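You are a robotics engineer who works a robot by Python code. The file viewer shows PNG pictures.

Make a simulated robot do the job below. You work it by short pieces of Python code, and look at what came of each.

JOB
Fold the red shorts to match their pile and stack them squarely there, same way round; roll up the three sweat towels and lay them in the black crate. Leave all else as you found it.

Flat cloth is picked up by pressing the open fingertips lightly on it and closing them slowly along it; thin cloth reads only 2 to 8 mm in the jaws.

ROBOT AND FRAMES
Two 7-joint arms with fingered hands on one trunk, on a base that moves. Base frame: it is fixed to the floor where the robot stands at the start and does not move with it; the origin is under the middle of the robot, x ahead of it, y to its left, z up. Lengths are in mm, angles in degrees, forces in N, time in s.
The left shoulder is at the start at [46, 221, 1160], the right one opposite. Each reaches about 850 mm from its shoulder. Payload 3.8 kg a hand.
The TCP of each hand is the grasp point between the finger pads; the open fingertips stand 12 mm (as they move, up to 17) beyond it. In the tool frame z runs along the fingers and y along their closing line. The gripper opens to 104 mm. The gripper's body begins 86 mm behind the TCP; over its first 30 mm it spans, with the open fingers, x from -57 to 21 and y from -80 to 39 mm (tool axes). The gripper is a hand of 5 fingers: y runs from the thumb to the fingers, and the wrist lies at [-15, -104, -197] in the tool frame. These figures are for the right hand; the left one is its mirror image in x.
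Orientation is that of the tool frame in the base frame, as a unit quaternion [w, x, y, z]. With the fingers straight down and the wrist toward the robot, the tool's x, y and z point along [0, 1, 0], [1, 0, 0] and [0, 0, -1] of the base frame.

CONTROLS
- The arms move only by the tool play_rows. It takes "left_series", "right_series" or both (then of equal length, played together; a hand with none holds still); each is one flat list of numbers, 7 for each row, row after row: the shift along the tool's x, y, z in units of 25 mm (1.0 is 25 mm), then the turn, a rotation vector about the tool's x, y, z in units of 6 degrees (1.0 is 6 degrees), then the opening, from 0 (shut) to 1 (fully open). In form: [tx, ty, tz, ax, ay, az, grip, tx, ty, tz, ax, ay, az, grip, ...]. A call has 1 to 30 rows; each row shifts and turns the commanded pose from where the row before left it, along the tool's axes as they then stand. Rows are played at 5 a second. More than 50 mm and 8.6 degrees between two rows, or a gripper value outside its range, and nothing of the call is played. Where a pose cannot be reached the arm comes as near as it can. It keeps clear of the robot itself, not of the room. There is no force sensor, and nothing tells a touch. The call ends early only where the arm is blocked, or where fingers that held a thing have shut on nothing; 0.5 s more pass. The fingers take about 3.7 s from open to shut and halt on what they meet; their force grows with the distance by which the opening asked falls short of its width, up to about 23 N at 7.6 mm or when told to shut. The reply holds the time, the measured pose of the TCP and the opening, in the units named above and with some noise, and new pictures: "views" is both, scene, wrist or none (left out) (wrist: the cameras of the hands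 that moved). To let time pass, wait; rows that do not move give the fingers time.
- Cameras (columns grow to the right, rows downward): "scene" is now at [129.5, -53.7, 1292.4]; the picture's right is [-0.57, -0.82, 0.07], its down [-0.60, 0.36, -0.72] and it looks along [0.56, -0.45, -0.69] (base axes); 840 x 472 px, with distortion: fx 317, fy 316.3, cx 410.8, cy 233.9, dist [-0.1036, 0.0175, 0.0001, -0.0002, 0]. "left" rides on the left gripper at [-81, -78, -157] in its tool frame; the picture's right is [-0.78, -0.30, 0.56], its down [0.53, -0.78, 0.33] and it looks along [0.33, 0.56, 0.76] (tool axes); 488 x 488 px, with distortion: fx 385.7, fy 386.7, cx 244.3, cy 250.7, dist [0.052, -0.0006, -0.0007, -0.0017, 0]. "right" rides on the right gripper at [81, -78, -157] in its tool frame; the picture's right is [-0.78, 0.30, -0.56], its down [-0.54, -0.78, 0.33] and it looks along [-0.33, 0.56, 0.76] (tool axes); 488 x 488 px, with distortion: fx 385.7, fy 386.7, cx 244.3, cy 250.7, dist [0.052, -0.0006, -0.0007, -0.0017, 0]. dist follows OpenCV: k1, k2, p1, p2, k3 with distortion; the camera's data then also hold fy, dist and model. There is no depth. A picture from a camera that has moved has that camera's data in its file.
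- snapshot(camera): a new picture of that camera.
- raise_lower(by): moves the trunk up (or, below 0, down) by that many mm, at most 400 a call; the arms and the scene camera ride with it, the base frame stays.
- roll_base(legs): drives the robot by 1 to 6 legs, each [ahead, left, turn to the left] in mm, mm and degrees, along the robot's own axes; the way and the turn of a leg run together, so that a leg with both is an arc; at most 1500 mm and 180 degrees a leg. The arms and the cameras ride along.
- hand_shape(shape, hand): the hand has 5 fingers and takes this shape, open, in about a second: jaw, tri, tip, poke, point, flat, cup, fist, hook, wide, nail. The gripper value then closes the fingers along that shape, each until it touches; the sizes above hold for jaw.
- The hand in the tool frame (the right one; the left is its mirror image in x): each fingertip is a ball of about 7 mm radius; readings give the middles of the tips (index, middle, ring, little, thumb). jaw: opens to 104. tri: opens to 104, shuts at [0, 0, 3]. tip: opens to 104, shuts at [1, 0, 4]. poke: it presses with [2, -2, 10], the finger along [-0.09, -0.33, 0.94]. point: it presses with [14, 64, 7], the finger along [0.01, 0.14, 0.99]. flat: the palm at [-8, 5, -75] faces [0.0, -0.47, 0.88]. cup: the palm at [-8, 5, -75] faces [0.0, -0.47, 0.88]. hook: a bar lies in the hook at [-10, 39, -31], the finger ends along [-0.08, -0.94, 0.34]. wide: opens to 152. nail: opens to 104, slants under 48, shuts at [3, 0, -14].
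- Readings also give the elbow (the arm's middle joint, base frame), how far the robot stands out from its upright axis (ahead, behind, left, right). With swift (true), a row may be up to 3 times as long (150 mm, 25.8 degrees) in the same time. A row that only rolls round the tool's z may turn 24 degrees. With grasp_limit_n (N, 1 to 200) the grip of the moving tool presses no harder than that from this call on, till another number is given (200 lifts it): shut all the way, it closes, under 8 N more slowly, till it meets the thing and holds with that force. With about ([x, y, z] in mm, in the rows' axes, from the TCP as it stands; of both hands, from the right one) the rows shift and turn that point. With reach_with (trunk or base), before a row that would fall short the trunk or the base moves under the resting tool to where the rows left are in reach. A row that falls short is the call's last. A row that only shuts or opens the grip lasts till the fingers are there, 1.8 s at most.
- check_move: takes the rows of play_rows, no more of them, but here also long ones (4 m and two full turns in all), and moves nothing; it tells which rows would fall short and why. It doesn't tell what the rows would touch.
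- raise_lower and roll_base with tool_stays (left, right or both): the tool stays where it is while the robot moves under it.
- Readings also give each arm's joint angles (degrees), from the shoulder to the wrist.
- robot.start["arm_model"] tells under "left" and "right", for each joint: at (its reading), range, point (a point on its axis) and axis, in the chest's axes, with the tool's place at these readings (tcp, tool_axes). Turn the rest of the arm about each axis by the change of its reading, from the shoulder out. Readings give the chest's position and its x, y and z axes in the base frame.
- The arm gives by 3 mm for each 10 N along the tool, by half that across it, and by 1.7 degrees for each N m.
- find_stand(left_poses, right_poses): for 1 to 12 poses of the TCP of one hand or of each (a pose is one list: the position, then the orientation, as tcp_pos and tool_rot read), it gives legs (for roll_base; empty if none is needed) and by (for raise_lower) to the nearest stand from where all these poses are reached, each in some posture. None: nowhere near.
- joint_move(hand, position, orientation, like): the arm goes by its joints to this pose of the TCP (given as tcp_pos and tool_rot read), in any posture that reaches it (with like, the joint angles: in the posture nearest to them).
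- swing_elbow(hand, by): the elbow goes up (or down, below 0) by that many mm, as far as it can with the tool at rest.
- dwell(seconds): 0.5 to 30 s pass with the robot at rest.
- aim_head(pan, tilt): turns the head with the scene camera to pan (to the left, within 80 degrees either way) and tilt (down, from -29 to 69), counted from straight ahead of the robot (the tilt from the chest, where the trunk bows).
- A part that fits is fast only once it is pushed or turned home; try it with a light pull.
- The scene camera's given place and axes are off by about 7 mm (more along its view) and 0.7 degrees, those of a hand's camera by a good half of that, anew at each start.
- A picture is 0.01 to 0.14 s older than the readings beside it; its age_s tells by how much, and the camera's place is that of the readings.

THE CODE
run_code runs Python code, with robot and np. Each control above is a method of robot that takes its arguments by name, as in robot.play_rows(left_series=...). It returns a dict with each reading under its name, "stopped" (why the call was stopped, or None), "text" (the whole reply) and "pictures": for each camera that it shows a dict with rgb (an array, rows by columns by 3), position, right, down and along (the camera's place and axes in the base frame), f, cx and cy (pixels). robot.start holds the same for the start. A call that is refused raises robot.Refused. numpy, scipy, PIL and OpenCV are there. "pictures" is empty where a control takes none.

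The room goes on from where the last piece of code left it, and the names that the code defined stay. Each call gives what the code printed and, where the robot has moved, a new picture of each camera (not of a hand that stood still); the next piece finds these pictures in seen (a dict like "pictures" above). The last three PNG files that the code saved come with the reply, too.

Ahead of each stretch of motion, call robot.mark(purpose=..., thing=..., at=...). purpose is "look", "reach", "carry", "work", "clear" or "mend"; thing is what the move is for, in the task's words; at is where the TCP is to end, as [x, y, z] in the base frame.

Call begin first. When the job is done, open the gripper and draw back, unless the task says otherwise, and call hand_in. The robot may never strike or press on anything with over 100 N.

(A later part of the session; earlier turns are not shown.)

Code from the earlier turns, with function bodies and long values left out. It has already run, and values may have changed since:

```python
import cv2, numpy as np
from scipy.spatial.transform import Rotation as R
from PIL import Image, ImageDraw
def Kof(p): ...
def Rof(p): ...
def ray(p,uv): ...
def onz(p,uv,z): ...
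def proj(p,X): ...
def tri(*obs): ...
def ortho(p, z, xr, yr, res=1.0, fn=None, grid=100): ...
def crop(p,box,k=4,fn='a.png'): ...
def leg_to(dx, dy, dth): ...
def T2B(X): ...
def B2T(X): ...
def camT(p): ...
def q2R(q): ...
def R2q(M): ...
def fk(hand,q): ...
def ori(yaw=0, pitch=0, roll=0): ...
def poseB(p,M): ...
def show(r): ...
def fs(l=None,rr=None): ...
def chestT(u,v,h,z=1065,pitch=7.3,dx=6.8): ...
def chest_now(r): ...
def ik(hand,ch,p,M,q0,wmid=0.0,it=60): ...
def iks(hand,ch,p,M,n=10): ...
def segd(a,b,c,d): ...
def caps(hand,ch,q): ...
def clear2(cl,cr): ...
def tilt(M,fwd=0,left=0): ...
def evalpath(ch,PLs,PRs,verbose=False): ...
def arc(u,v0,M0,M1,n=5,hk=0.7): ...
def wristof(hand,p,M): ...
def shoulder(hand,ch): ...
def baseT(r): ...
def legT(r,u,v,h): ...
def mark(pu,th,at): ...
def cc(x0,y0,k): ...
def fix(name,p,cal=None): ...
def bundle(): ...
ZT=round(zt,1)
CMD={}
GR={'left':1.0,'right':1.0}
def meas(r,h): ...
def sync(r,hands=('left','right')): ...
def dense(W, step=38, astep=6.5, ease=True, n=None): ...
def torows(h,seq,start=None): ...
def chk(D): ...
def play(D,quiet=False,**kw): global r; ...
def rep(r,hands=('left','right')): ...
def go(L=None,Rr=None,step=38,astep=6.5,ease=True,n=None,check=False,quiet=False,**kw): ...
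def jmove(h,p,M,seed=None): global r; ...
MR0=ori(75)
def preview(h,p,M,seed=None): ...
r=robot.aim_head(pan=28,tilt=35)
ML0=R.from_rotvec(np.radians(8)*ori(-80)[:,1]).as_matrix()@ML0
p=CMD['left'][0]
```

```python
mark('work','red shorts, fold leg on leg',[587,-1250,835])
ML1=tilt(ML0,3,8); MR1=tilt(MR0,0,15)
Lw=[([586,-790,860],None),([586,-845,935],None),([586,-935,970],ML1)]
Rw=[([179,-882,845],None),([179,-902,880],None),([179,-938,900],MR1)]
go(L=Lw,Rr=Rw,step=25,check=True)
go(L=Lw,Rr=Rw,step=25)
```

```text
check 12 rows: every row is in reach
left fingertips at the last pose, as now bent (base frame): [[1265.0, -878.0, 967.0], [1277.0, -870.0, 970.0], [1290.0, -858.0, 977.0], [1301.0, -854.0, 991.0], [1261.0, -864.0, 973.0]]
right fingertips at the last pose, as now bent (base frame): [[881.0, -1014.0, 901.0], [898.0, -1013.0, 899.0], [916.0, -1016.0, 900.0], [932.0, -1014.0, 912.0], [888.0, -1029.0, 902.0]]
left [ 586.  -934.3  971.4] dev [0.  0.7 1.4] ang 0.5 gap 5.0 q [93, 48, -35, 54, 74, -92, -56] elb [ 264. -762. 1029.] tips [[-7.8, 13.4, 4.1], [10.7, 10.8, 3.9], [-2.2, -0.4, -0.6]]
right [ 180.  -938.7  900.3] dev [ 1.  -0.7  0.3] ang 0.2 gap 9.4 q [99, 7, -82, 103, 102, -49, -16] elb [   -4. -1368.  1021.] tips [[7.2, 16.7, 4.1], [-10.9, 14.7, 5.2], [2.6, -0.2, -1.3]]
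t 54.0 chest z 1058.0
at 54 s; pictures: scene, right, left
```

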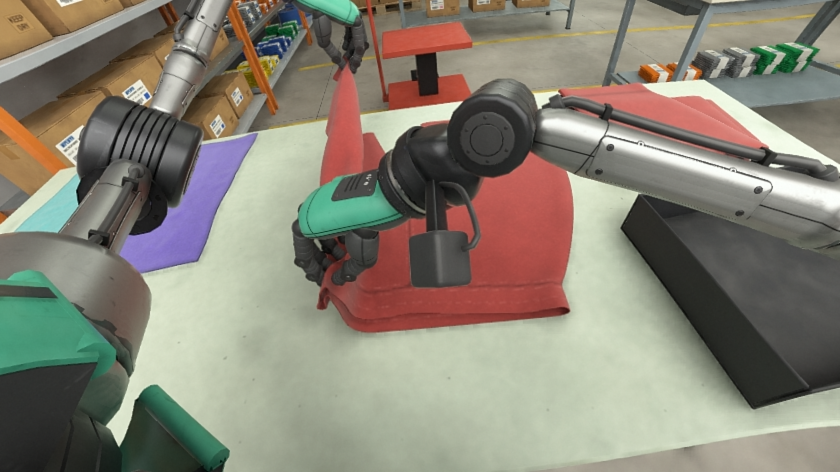

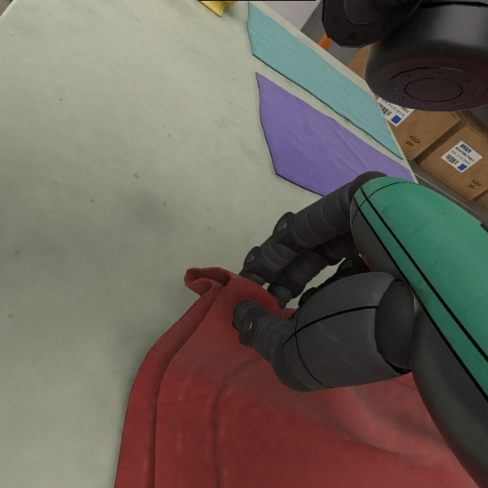

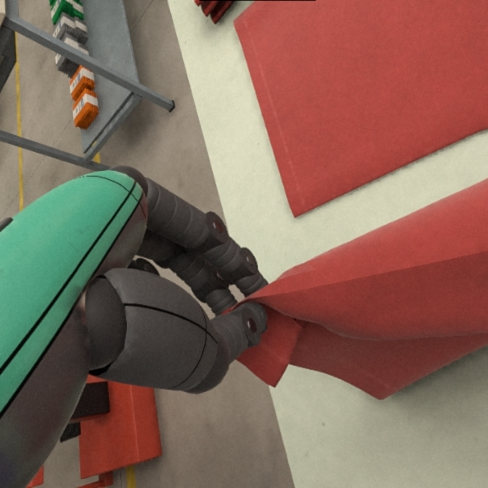

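```python
u0,v0,h0=baseT(r)
r=robot.roll_base(legs=[legT(r,u0-1,v0-160,h0)]); show(r); sync(r)
```

```text
left [  585.6 -1095.7   971.3] gap 5.0 z [ 19.   11.2 -97.5] y [ 16.5 -98.3  -8.1] q [93.3, 48.2, -34.8, 53.6, 73.6, -92.5, -56.3] elb [ 264.6 -922.9 1028.9]
right [  179.  -1098.5   899.7] gap 9.0 z [ -0.   25.4 -96.7] y [25.6 93.5 24.6] q [99.1, 7.3, -82.3, 102.8, 101.4, -48.8, -15.4] elb [   -6.2 -1528.2  1021. ]
base [ -207.8 -1138.2] -31.5 chest [ -167.9 -1159.4  1058.2] pitch 15.2 trunk [-138.0, 318.0] t 56.4 stopped None
at 57 s; pictures: scene, right, left
```

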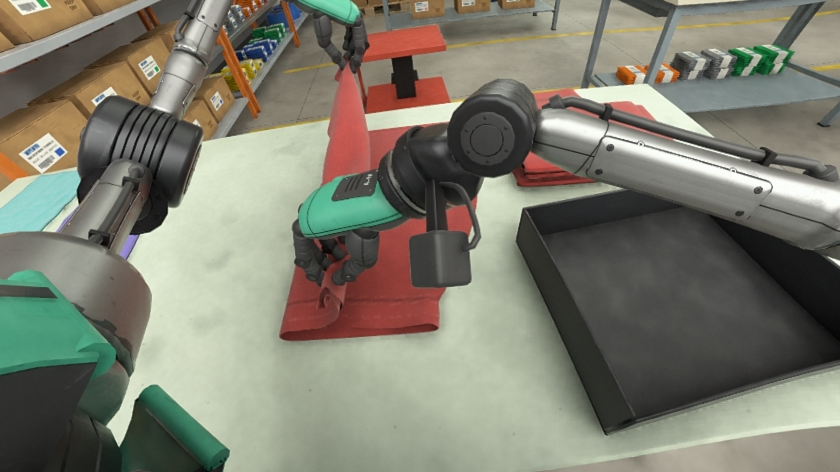

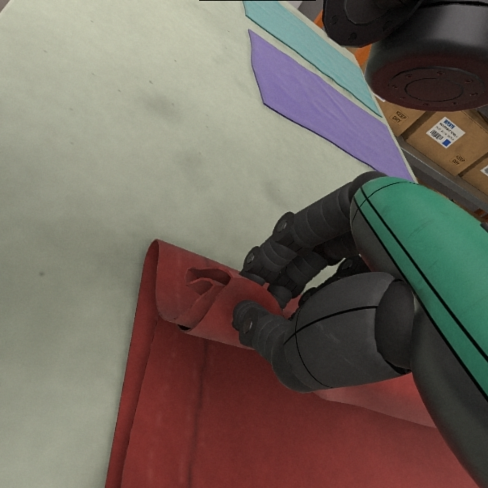

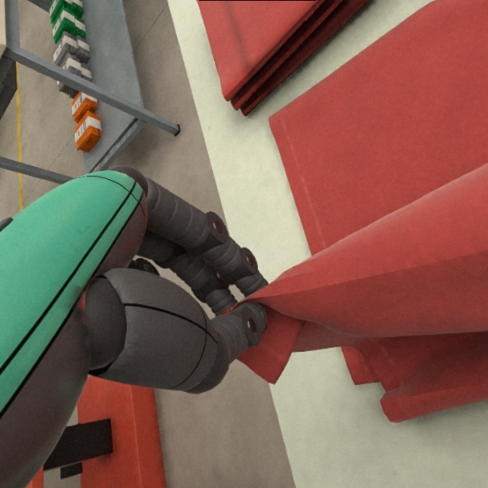

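```python
a=ortho(fix('left',seen['left']),ZT+4,(400,700),(-1420,-900),0.5,None,50)
b=ortho(fix('right',seen['right']),ZT+6,(80,380),(-1420,-900),0.5,None,50)
Image.fromarray(np.vstack([a,b])).save('a.png')
ortho(fix('scene',seen['scene']),ZT+6,(50,720),(-1450,-900),0.7,'b.png',50)
```

```text
at 57 s; pictures: a.png, b.png
```

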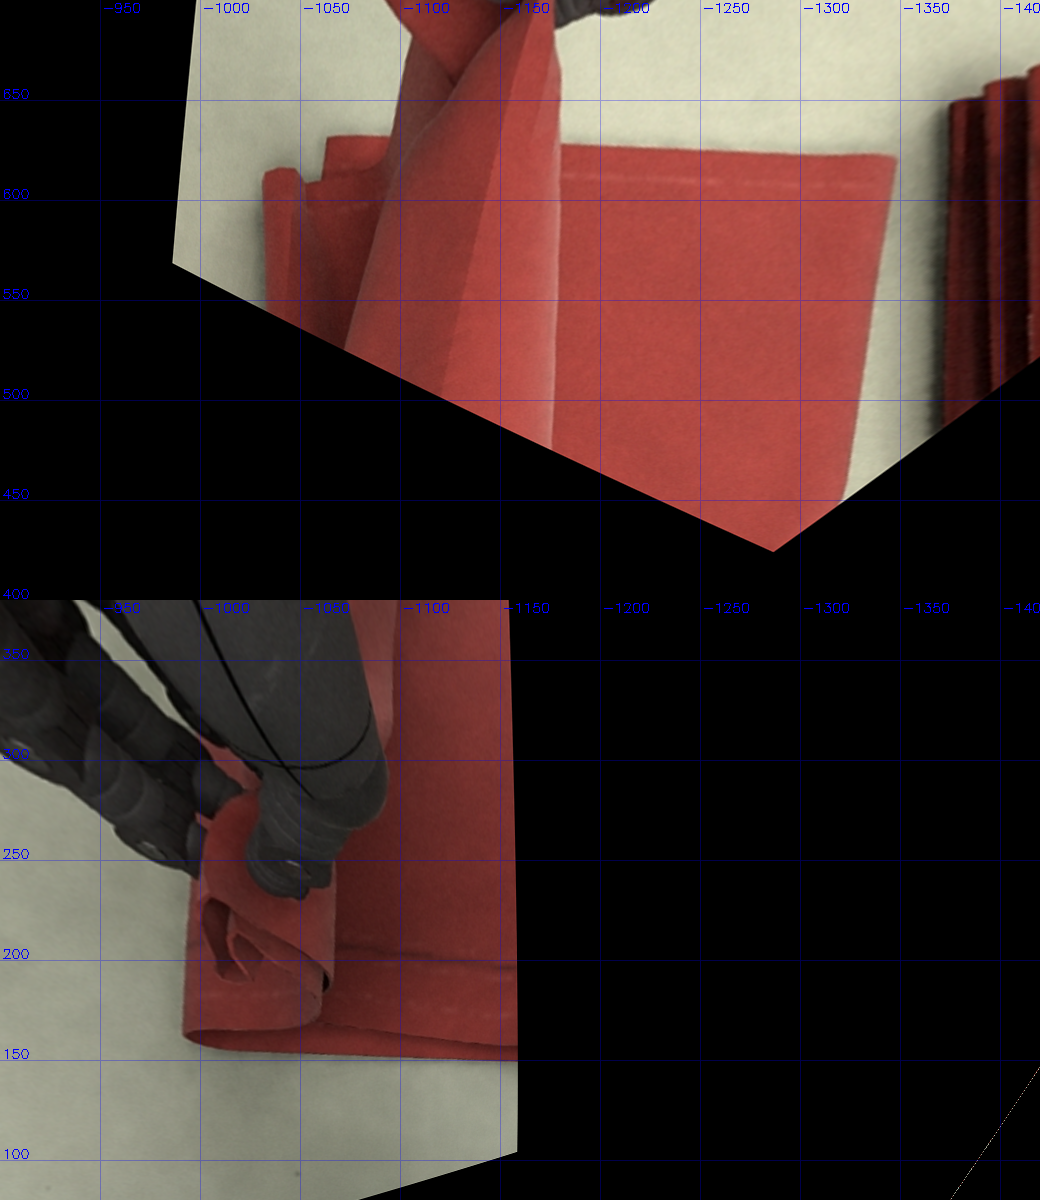

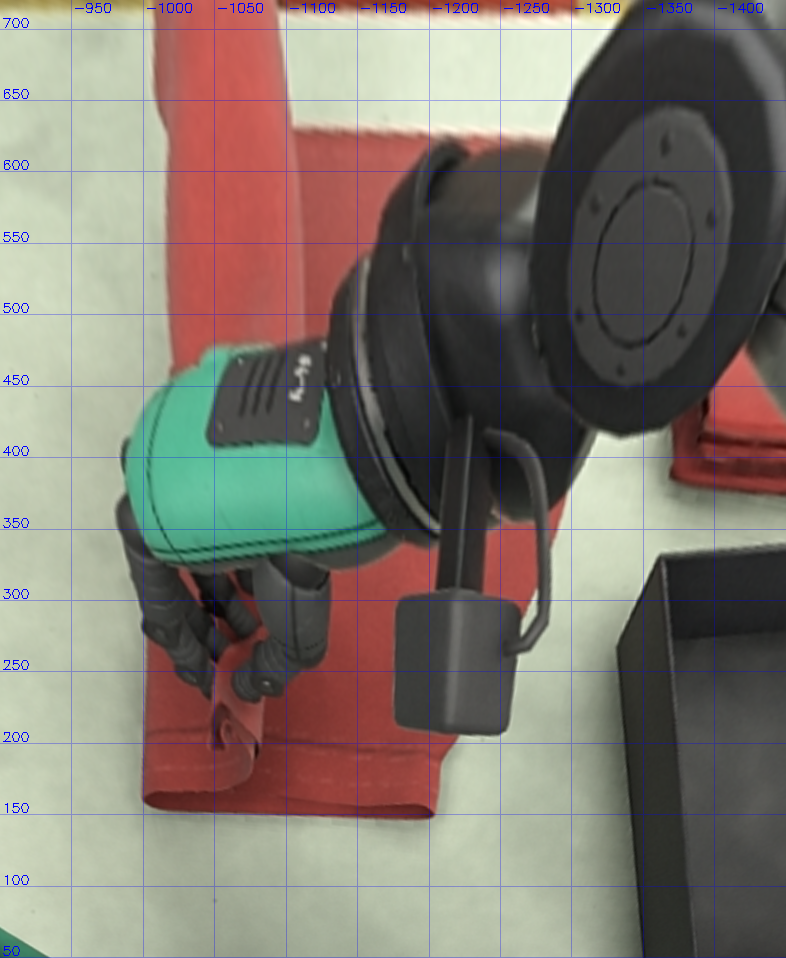

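```python
ML2=tilt(ML0,4,18); MR2=tilt(MR0,0,22)
Lw=[([590,-1175,940],None),([594,-1235,885],ML2),([595,-1258,840],ML2)]
Rw=[([178,-1122,882],None),([177,-1140,858],MR2),([176,-1149,836],MR2)]
t=go(L=Lw,Rr=Rw,step=20,check=True)
if 'every row' in t: go(L=Lw,Rr=Rw,step=20)
```

```text
check 13 rows: every row is in reach
left fingertips at the last pose, as now bent (base frame): [[1398.0, -1172.0, 832.0], [1413.0, -1161.0, 837.0], [1424.0, -1149.0, 846.0], [1437.0, -1148.0, 861.0], [1396.0, -1159.0, 840.0]]
right fingertips at the last pose, as now bent (base frame): [[961.0, -1209.0, 839.0], [978.0, -1208.0, 836.0], [996.0, -1212.0, 837.0], [1013.0, -1212.0, 847.0], [968.0, -1225.0, 838.0]]
left [  594.6 -1258.7   839.7] dev [-0.4 -0.7 -0.3] ang 0.3 gap 5.0 q [94, 22, -46, 32, 59, -76, -55] elb [  263. -1057.  1015.] tips [[-9.1, 12.2, 3.6], [10.7, 10.8, 3.9], [-2.2, -0.4, -0.6]]
right [  177.  -1150.4   836.1] dev [ 1.  -1.4  0.1] ang 0.4 gap 9.0 q [85, 19, -82, 106, 104, -45, -32] elb [  -55. -1567.   954.] tips [[7.2, 16.7, 4.1], [-11.2, 13.2, 3.3], [2.6, -0.2, -1.3]]
t 59.7 chest z 1058.1
at 60 s; pictures: scene, right, left
```

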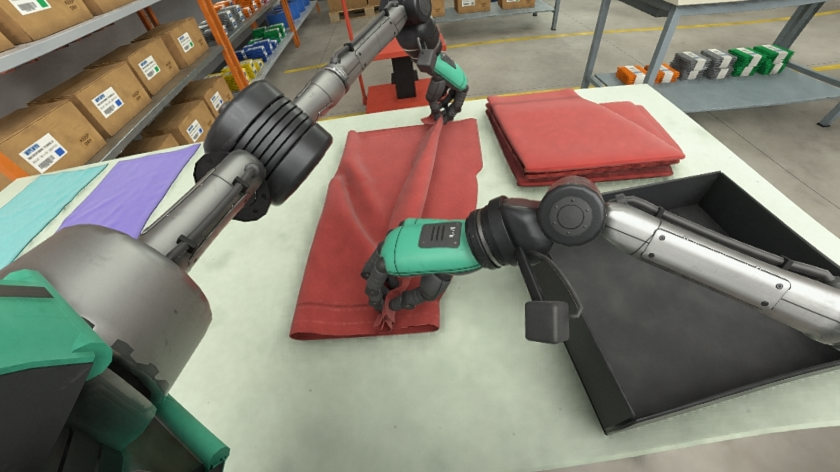

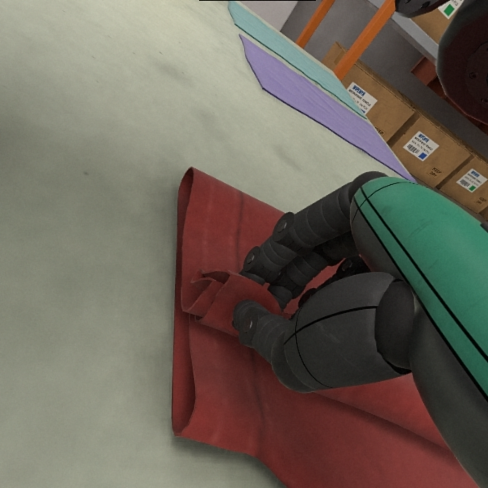

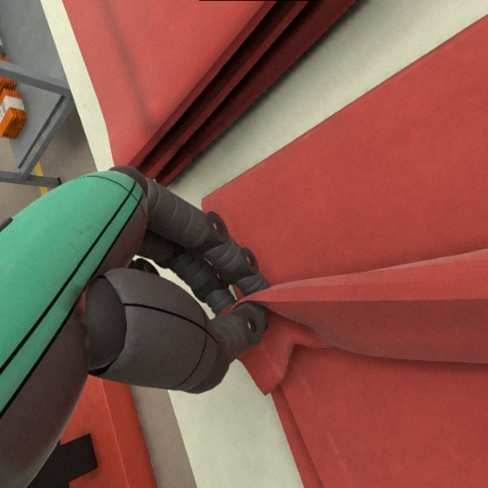

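```python
crop(seen['scene'],(270,70,520,350),5,'a.png')
ortho(fix('scene',seen['scene']),ZT+8,(50,720),(-1450,-900),0.7,'b.png',50)
crop(seen['right'],(150,150,350,460),4,'c.png')
```

```text
at 60 s; pictures: a.png, b.png, c.png
```

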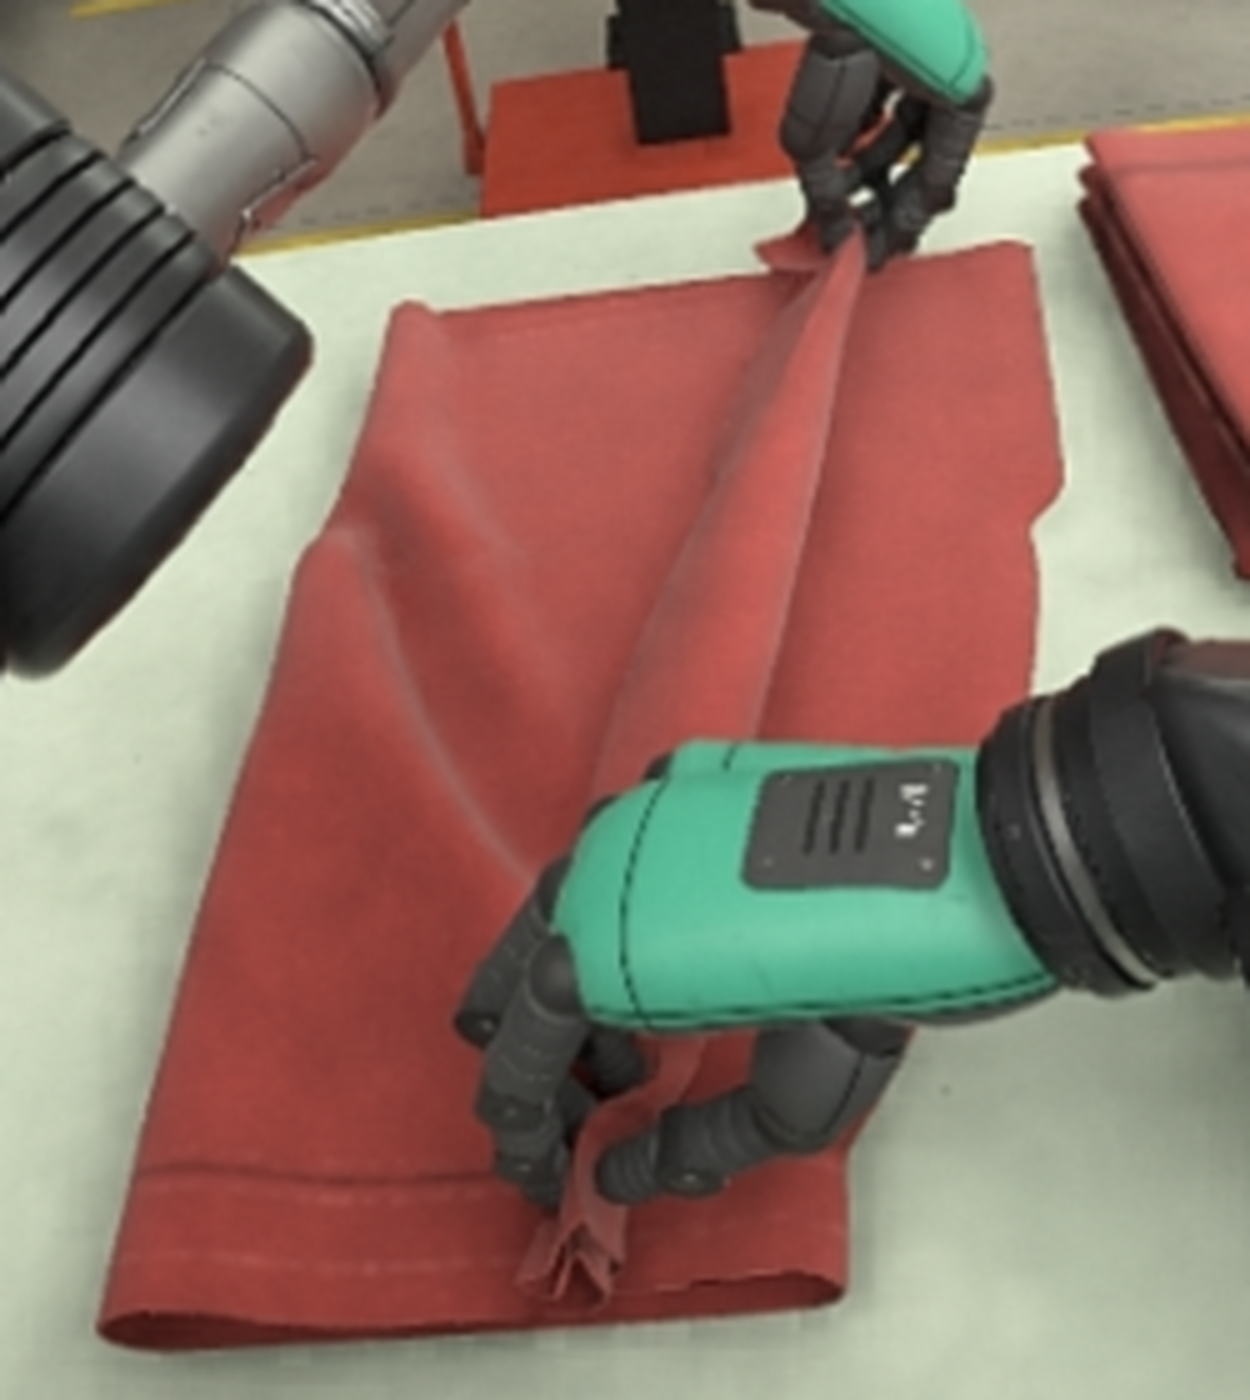

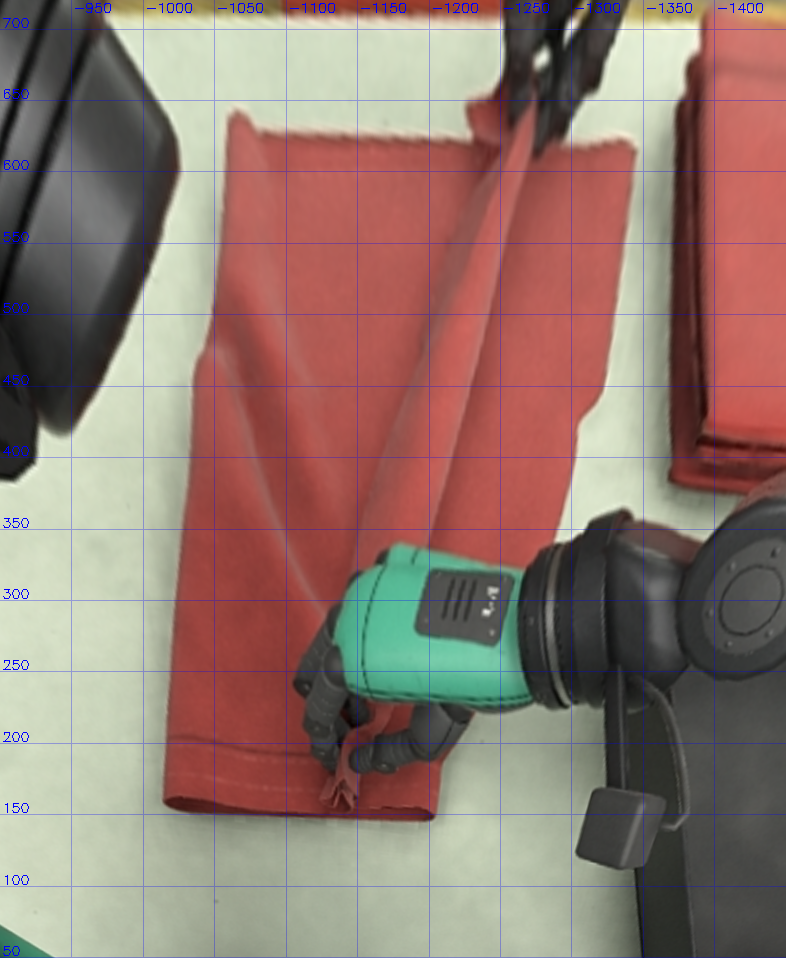

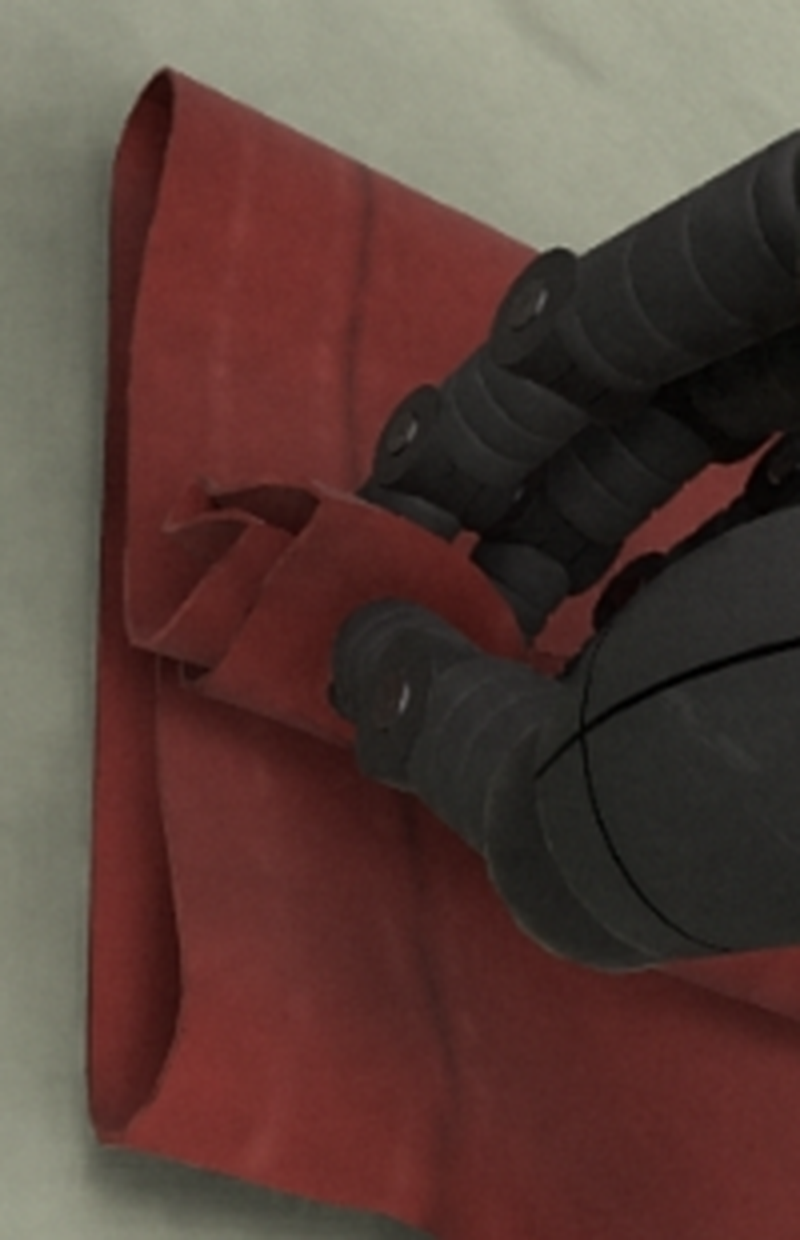

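```python
mark('work','red shorts, unroll the edge',[595,-1285,840])
ML3=tilt(ML0,4,8); MR3=tilt(MR0,0,10)
GR['left']=GR['right']=4/104
go(L=[([595,-1280,842],ML3,38)],Rr=[([176,-1168,840],MR3,40)],ease=False,n=8)
```

```text
left [  595.1 -1279.9   841.6] dev [ 0.1  0.1 -0.4] ang 0.3 gap 36.4 q [90, 25, -40, 36, 63, -72, -54] elb [  264. -1043.   999.] tips [[-5.6, 25.8, 4.1], [11.5, 25.6, 4.4], [-0.5, -27.3, 3.0]]
right [  176.  -1168.7   840.2] dev [-0.  -0.7  0.2] ang 0.3 gap 39.6 q [95, 17, -85, 106, 100, -51, -23] elb [  -38. -1566.   997.] tips [[5.6, 27.6, 3.4], [-10.5, 26.6, 4.0], [-0.1, -28.1, 3.1]]
t 62.0 chest z 1058.1
at 62 s; pictures: scene, right, left
```

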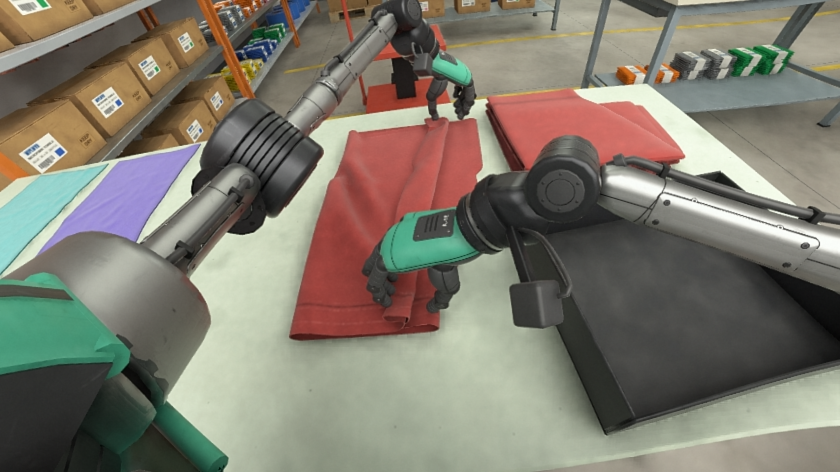

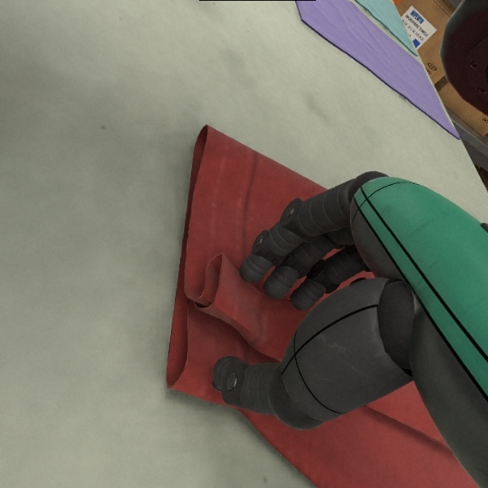

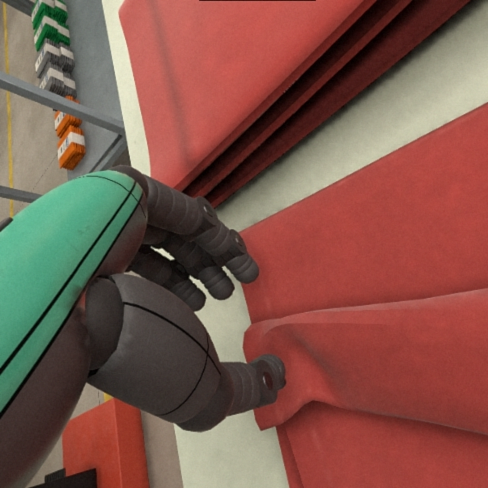

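```python
crop(seen['scene'],(270,70,520,350),5,'a.png')
a=ortho(fix('left',seen['left']),ZT+14,(440,680),(-1400,-1100),0.4,None,50)
b=ortho(fix('right',seen['right']),ZT+18,(100,340),(-1300,-1000),0.4,None,50)
Image.fromarray(np.vstack([a,b])).save('b.png')
ortho(fix('scene',seen['scene']),ZT+14,(50,720),(-1450,-900),0.7,'c.png',50)
```

```text
at 62 s; pictures: a.png, b.png, c.png
```

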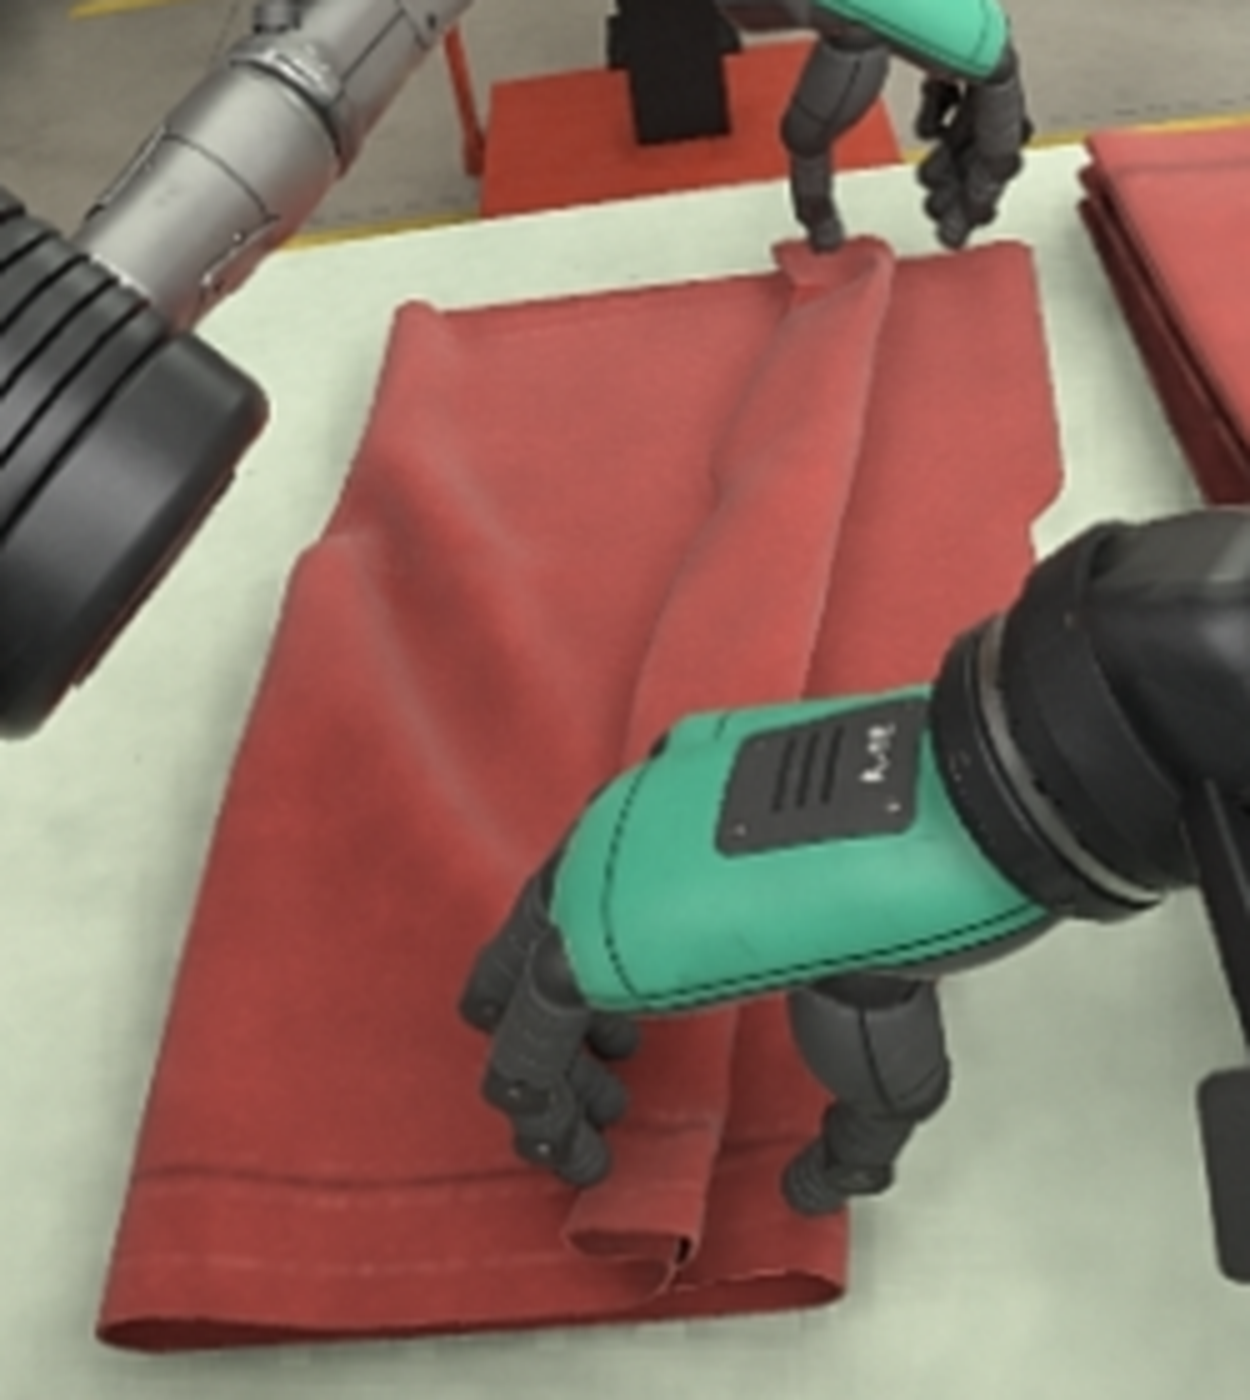

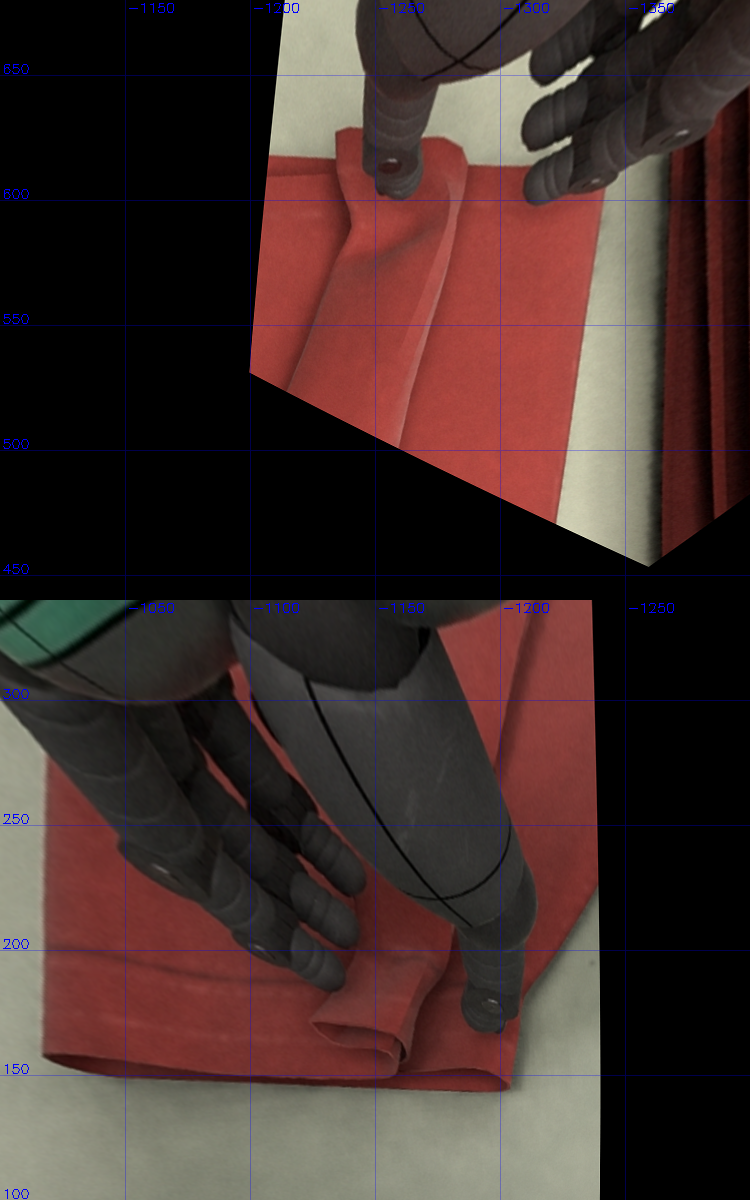

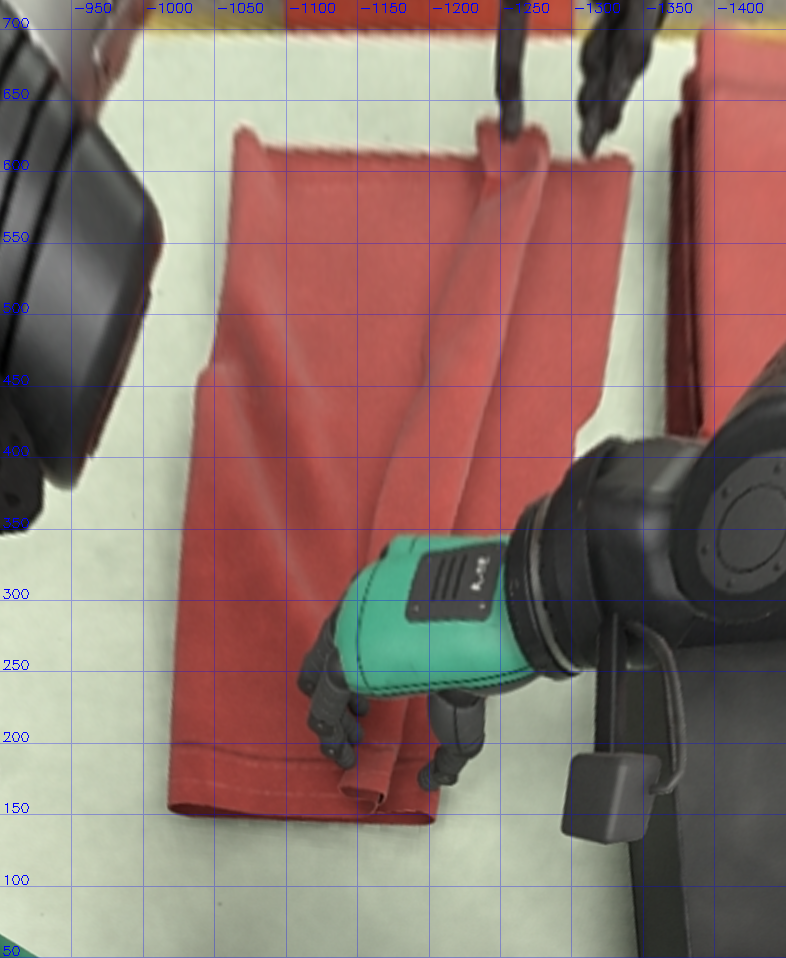

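```python
def tipT(h,which,gap):
    sx=1 if h=='right' else -1; y=gap/2+7
    return {'thumb':np.array([0,-y,3.1]),'index':np.array([6*sx,y,3.9]),'mid':np.array([-2.5*sx,y,3.9])}[which]
def at(h,which,gap,p,M): return (np.array(p,float)-M@tipT(h,which,gap),M,gap)
MLs=ori(-92,32); MRs=ori(85,-14)
Lw=[at('left','thumb',30,p,M) for p,M in [([560,-1215,850],ori(-86,15)),([540,-1196,826],MLs),([539,-1212,818],MLs),([536,-1262,818],MLs),([533,-1305,819],MLs),([532,-1322,850],MLs)]]
Rw=[at('right','mid',44,p,M) for p,M in [([195,-1122,845],ori(80,0)),([200,-1110,828],MRs),([200,-1124,820],MRs),([199,-1165,820],MRs),([198,-1203,821],MRs),([198,-1220,850],MRs)]]
mark('work','red shorts, stroke the edge flat',Lw[-1][0])
t=go(L=Lw,Rr=Rw,step=14,check=True)
if 'every row' in t: go(L=Lw,Rr=Rw,step=14)
```

```text
check 19 rows: every row is in reach
left fingertips at the last pose, as now bent (base frame): [[1375.0, -1283.0, 876.0], [1391.0, -1277.0, 876.0], [1406.0, -1269.0, 879.0], [1418.0, -1259.0, 891.0], [1364.0, -1238.0, 848.0]]
right fingertips at the last pose, as now bent (base frame): [[1011.0, -1286.0, 851.0], [1027.0, -1280.0, 851.0], [1042.0, -1273.0, 855.0], [1055.0, -1264.0, 866.0], [1033.0, -1334.0, 865.0]]
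left [  531.1 -1339.5   864.6] dev [-0.3 -0.5  0.3] ang 0.1 gap 29.9 q [76, 26, -20, 43, 94, -73, -71] elb [  251. -1021.   941.] tips [[-6.0, 21.7, 3.8], [11.1, 21.4, 5.2], [0.0, -22.7, 2.2]]
right [  192.6 -1247.6   860.5] dev [-0.5 -0.8 -0.3] ang 0.1 gap 43.6 q [107, 12, -87, 96, 104, -74, -33] elb [  -18. -1546.  1059.] tips [[5.9, 29.8, 3.5], [-11.1, 28.8, 3.6], [0.9, -30.4, 2.7]]
t 66.2 chest z 1058.7
at 66 s; pictures: scene, right, left
```

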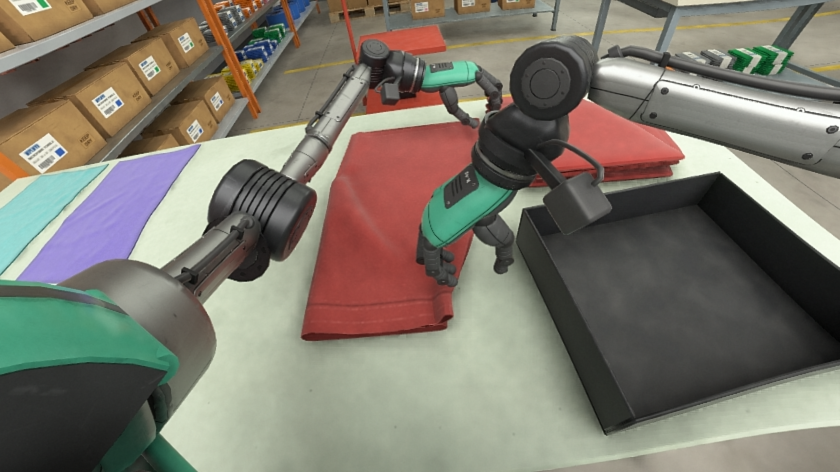

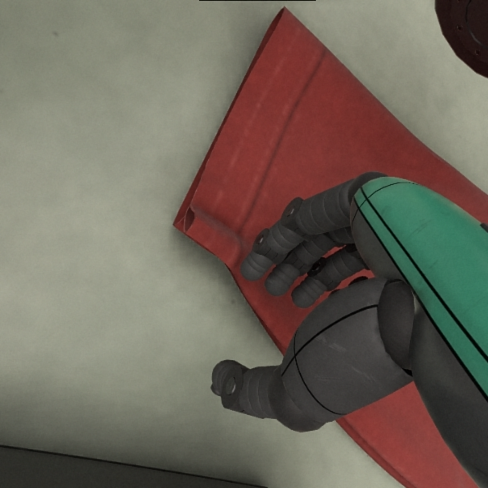

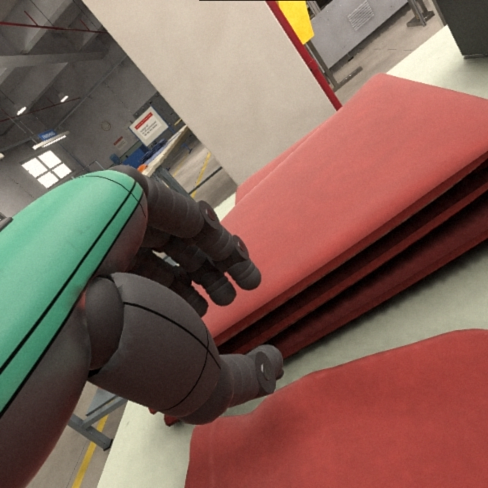

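```python
mark('reach','red shorts, waistband',[185,-1125,830])
r=robot.roll_base(legs=[legT(r,-245,-1130,0)]); show(r); sync(r)
MLw=ori(-28); MRw=ori(28)
Lw=[([400,-950,920],ori(-45,15),50),([190,-1030,905],MLw,64)]
Rw=[([170,-1120,900],ori(70),55),([180,-1230,905],MRw,64)]
t=go(L=Lw,Rr=Rw,check=True)
```

```text
left [ 492.1 -914.6  864. ] gap 29.9 z [ 26.  -46.  -84.9] y [ 41.9 -73.9  52.8] q [75.8, 25.4, -20.1, 42.9, 94.2, -72.8, -70.9] elb [  85.8 -789.3  941.8]
right [  155.4 -1013.7   861. ] gap 43.6 z [ 11.  -21.5 -97. ] y [-43.5  86.8 -24.1] q [106.9, 11.6, -87.0, 96.1, 104.3, -73.7, -33.3] elb [  132.9 -1377.9  1058.8]
base [ -245.3 -1127.4] 0.5 chest [ -198.3 -1128.6  1058.5] pitch 15.2 trunk [-138.0, 318.0] t 68.3 stopped None
check 16 rows: every row is in reach
left fingertips at the last pose, as now bent (base frame): [[956.0, -1116.0, 902.0], [958.0, -1100.0, 902.0], [959.0, -1083.0, 906.0], [963.0, -1068.0, 918.0], [912.0, -1107.0, 903.0]]
right fingertips at the last pose, as now bent (base frame): [[1019.0, -1270.0, 902.0], [1032.0, -1281.0, 902.0], [1045.0, -1292.0, 906.0], [1058.0, -1299.0, 918.0], [986.0, -1320.0, 903.0]]
at 68 s; pictures: scene, right, left
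```

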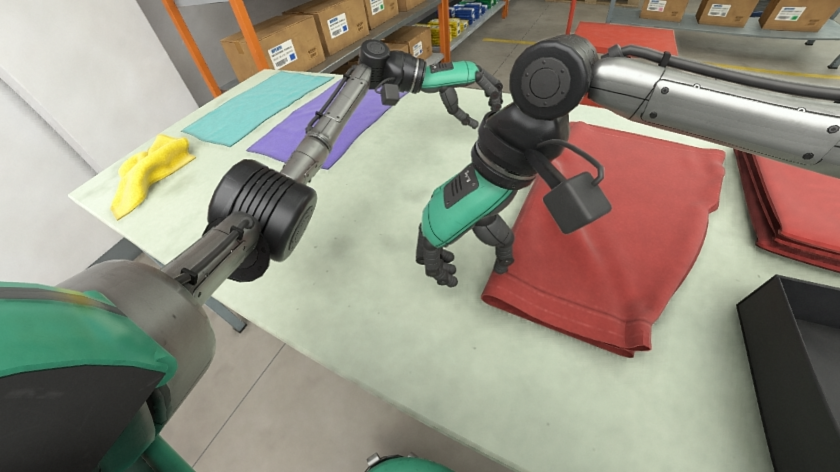

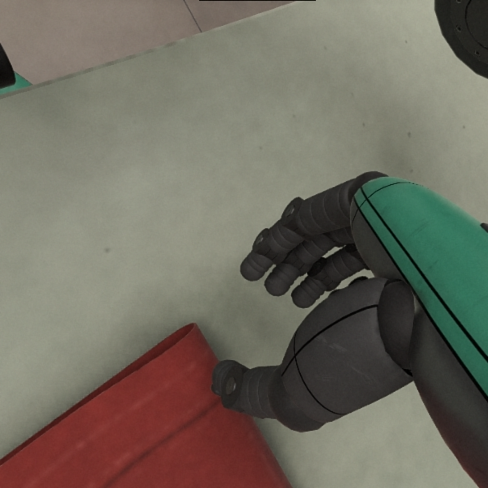

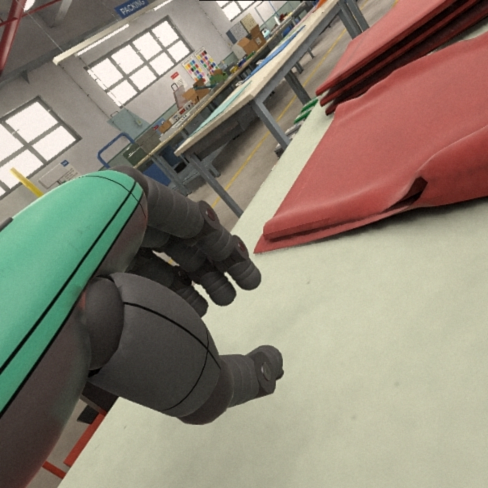

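```python
S6=seen['scene']
ortho(fix('scene',S6),ZT+9,(50,720),(-1450,-900),0.7,'a.png',50)
crop(S6,(470,110,780,380),4,'b.png')
```

```text
at 68 s; pictures: a.png, b.png
```

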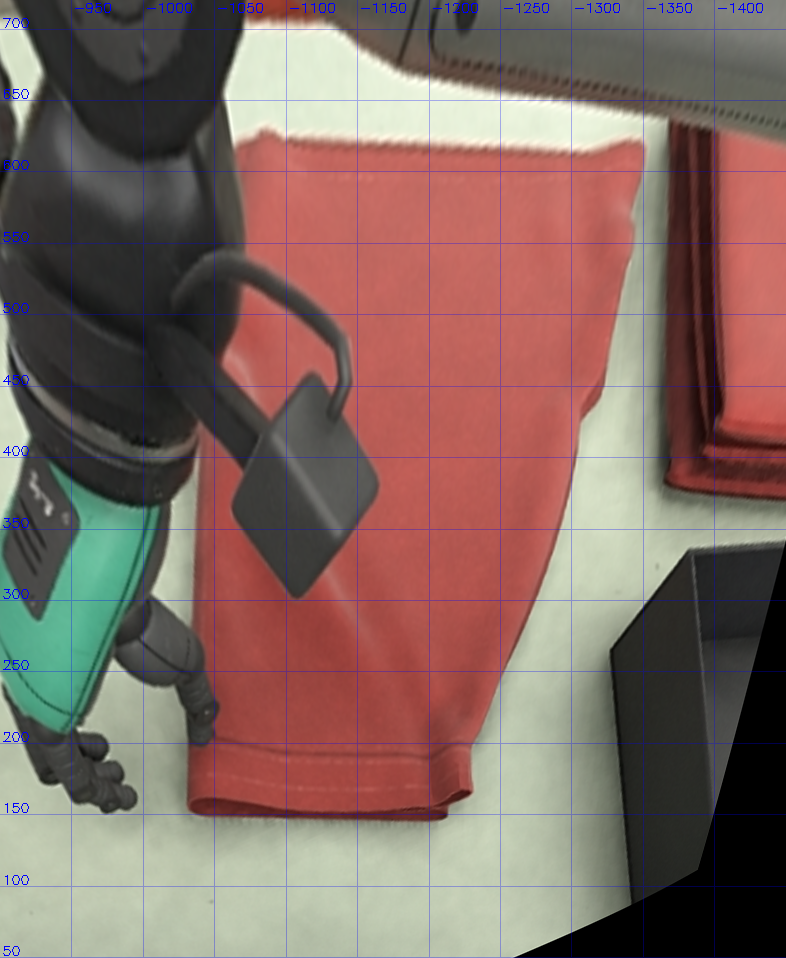

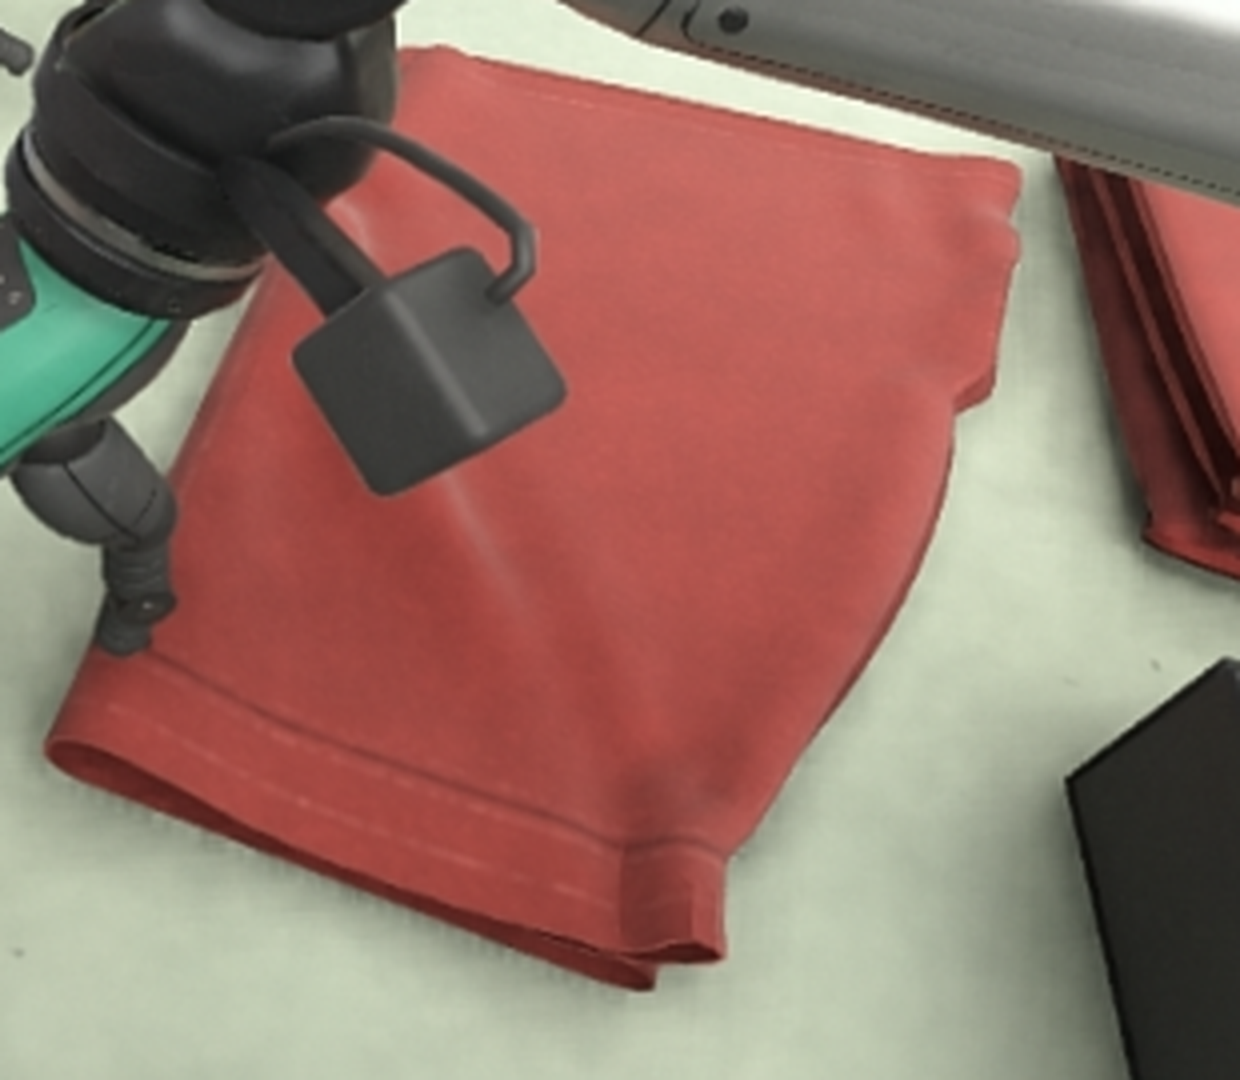

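```python
def hand(h,yaw=0,pitch=0,roll=0):
    # yaw inward, pitch forward, roll = wrist outward; mirrored for the two hands
    sg=1 if h=='right' else -1
    return ori(sg*yaw,pitch,sg*roll)
MLw=hand('left',24,0.8,6); MRw=hand('right',24,0.8,6)
print(MRw[:,2]*100,MLw[:,2]*100)
Lw=[([380,-960,905],ori(-45,15),45),([205,-1040,875],MLw,56),([188,-1059,836],MLw,56)]
Rw=[([170,-1120,890],ori(70),50),([185,-1198,872],MRw,56),([187,-1191,836],MRw,56)]
t=go(L=Lw,Rr=Rw,check=True)
if 'every row' in t:
    go(L=Lw,Rr=Rw,step=32); r=robot.aim_head(pan=0,tilt=42)
```

```text
[ -3.   10.1 -99.4] [ -3.  -10.1 -99.4]
check 18 rows: every row is in reach
left fingertips at the last pose, as now bent (base frame): [[966.0, -1143.0, 834.0], [967.0, -1126.0, 832.0], [967.0, -1109.0, 834.0], [969.0, -1093.0, 845.0], [922.0, -1137.0, 834.0]]
right fingertips at the last pose, as now bent (base frame): [[1011.0, -1232.0, 834.0], [1024.0, -1244.0, 832.0], [1036.0, -1256.0, 835.0], [1050.0, -1265.0, 845.0], [976.0, -1280.0, 834.0]]
left [  187.4 -1059.4   836.5] dev [-0.6 -0.4  0.5] ang 0.3 gap 55.1 q [51, 45, -40, 139, 45, -87, 44] elb [ -16. -713.  883.] tips [[-5.7, 35.2, 3.8], [10.9, 34.8, 4.2], [-0.5, -35.7, 3.9]]
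right [  186.3 -1191.2   836.6] dev [-0.7 -0.2  0.6] ang 0.2 gap 55.4 q [104, 59, -93, 139, 56, -64, 66] elb [   15. -1584.  1044.] tips [[6.2, 34.9, 4.3], [-12.0, 35.7, 4.0], [-0.2, -35.5, 3.7]]
t 72.4 chest z 1058.5
at 74 s; pictures: scene, right, left
```

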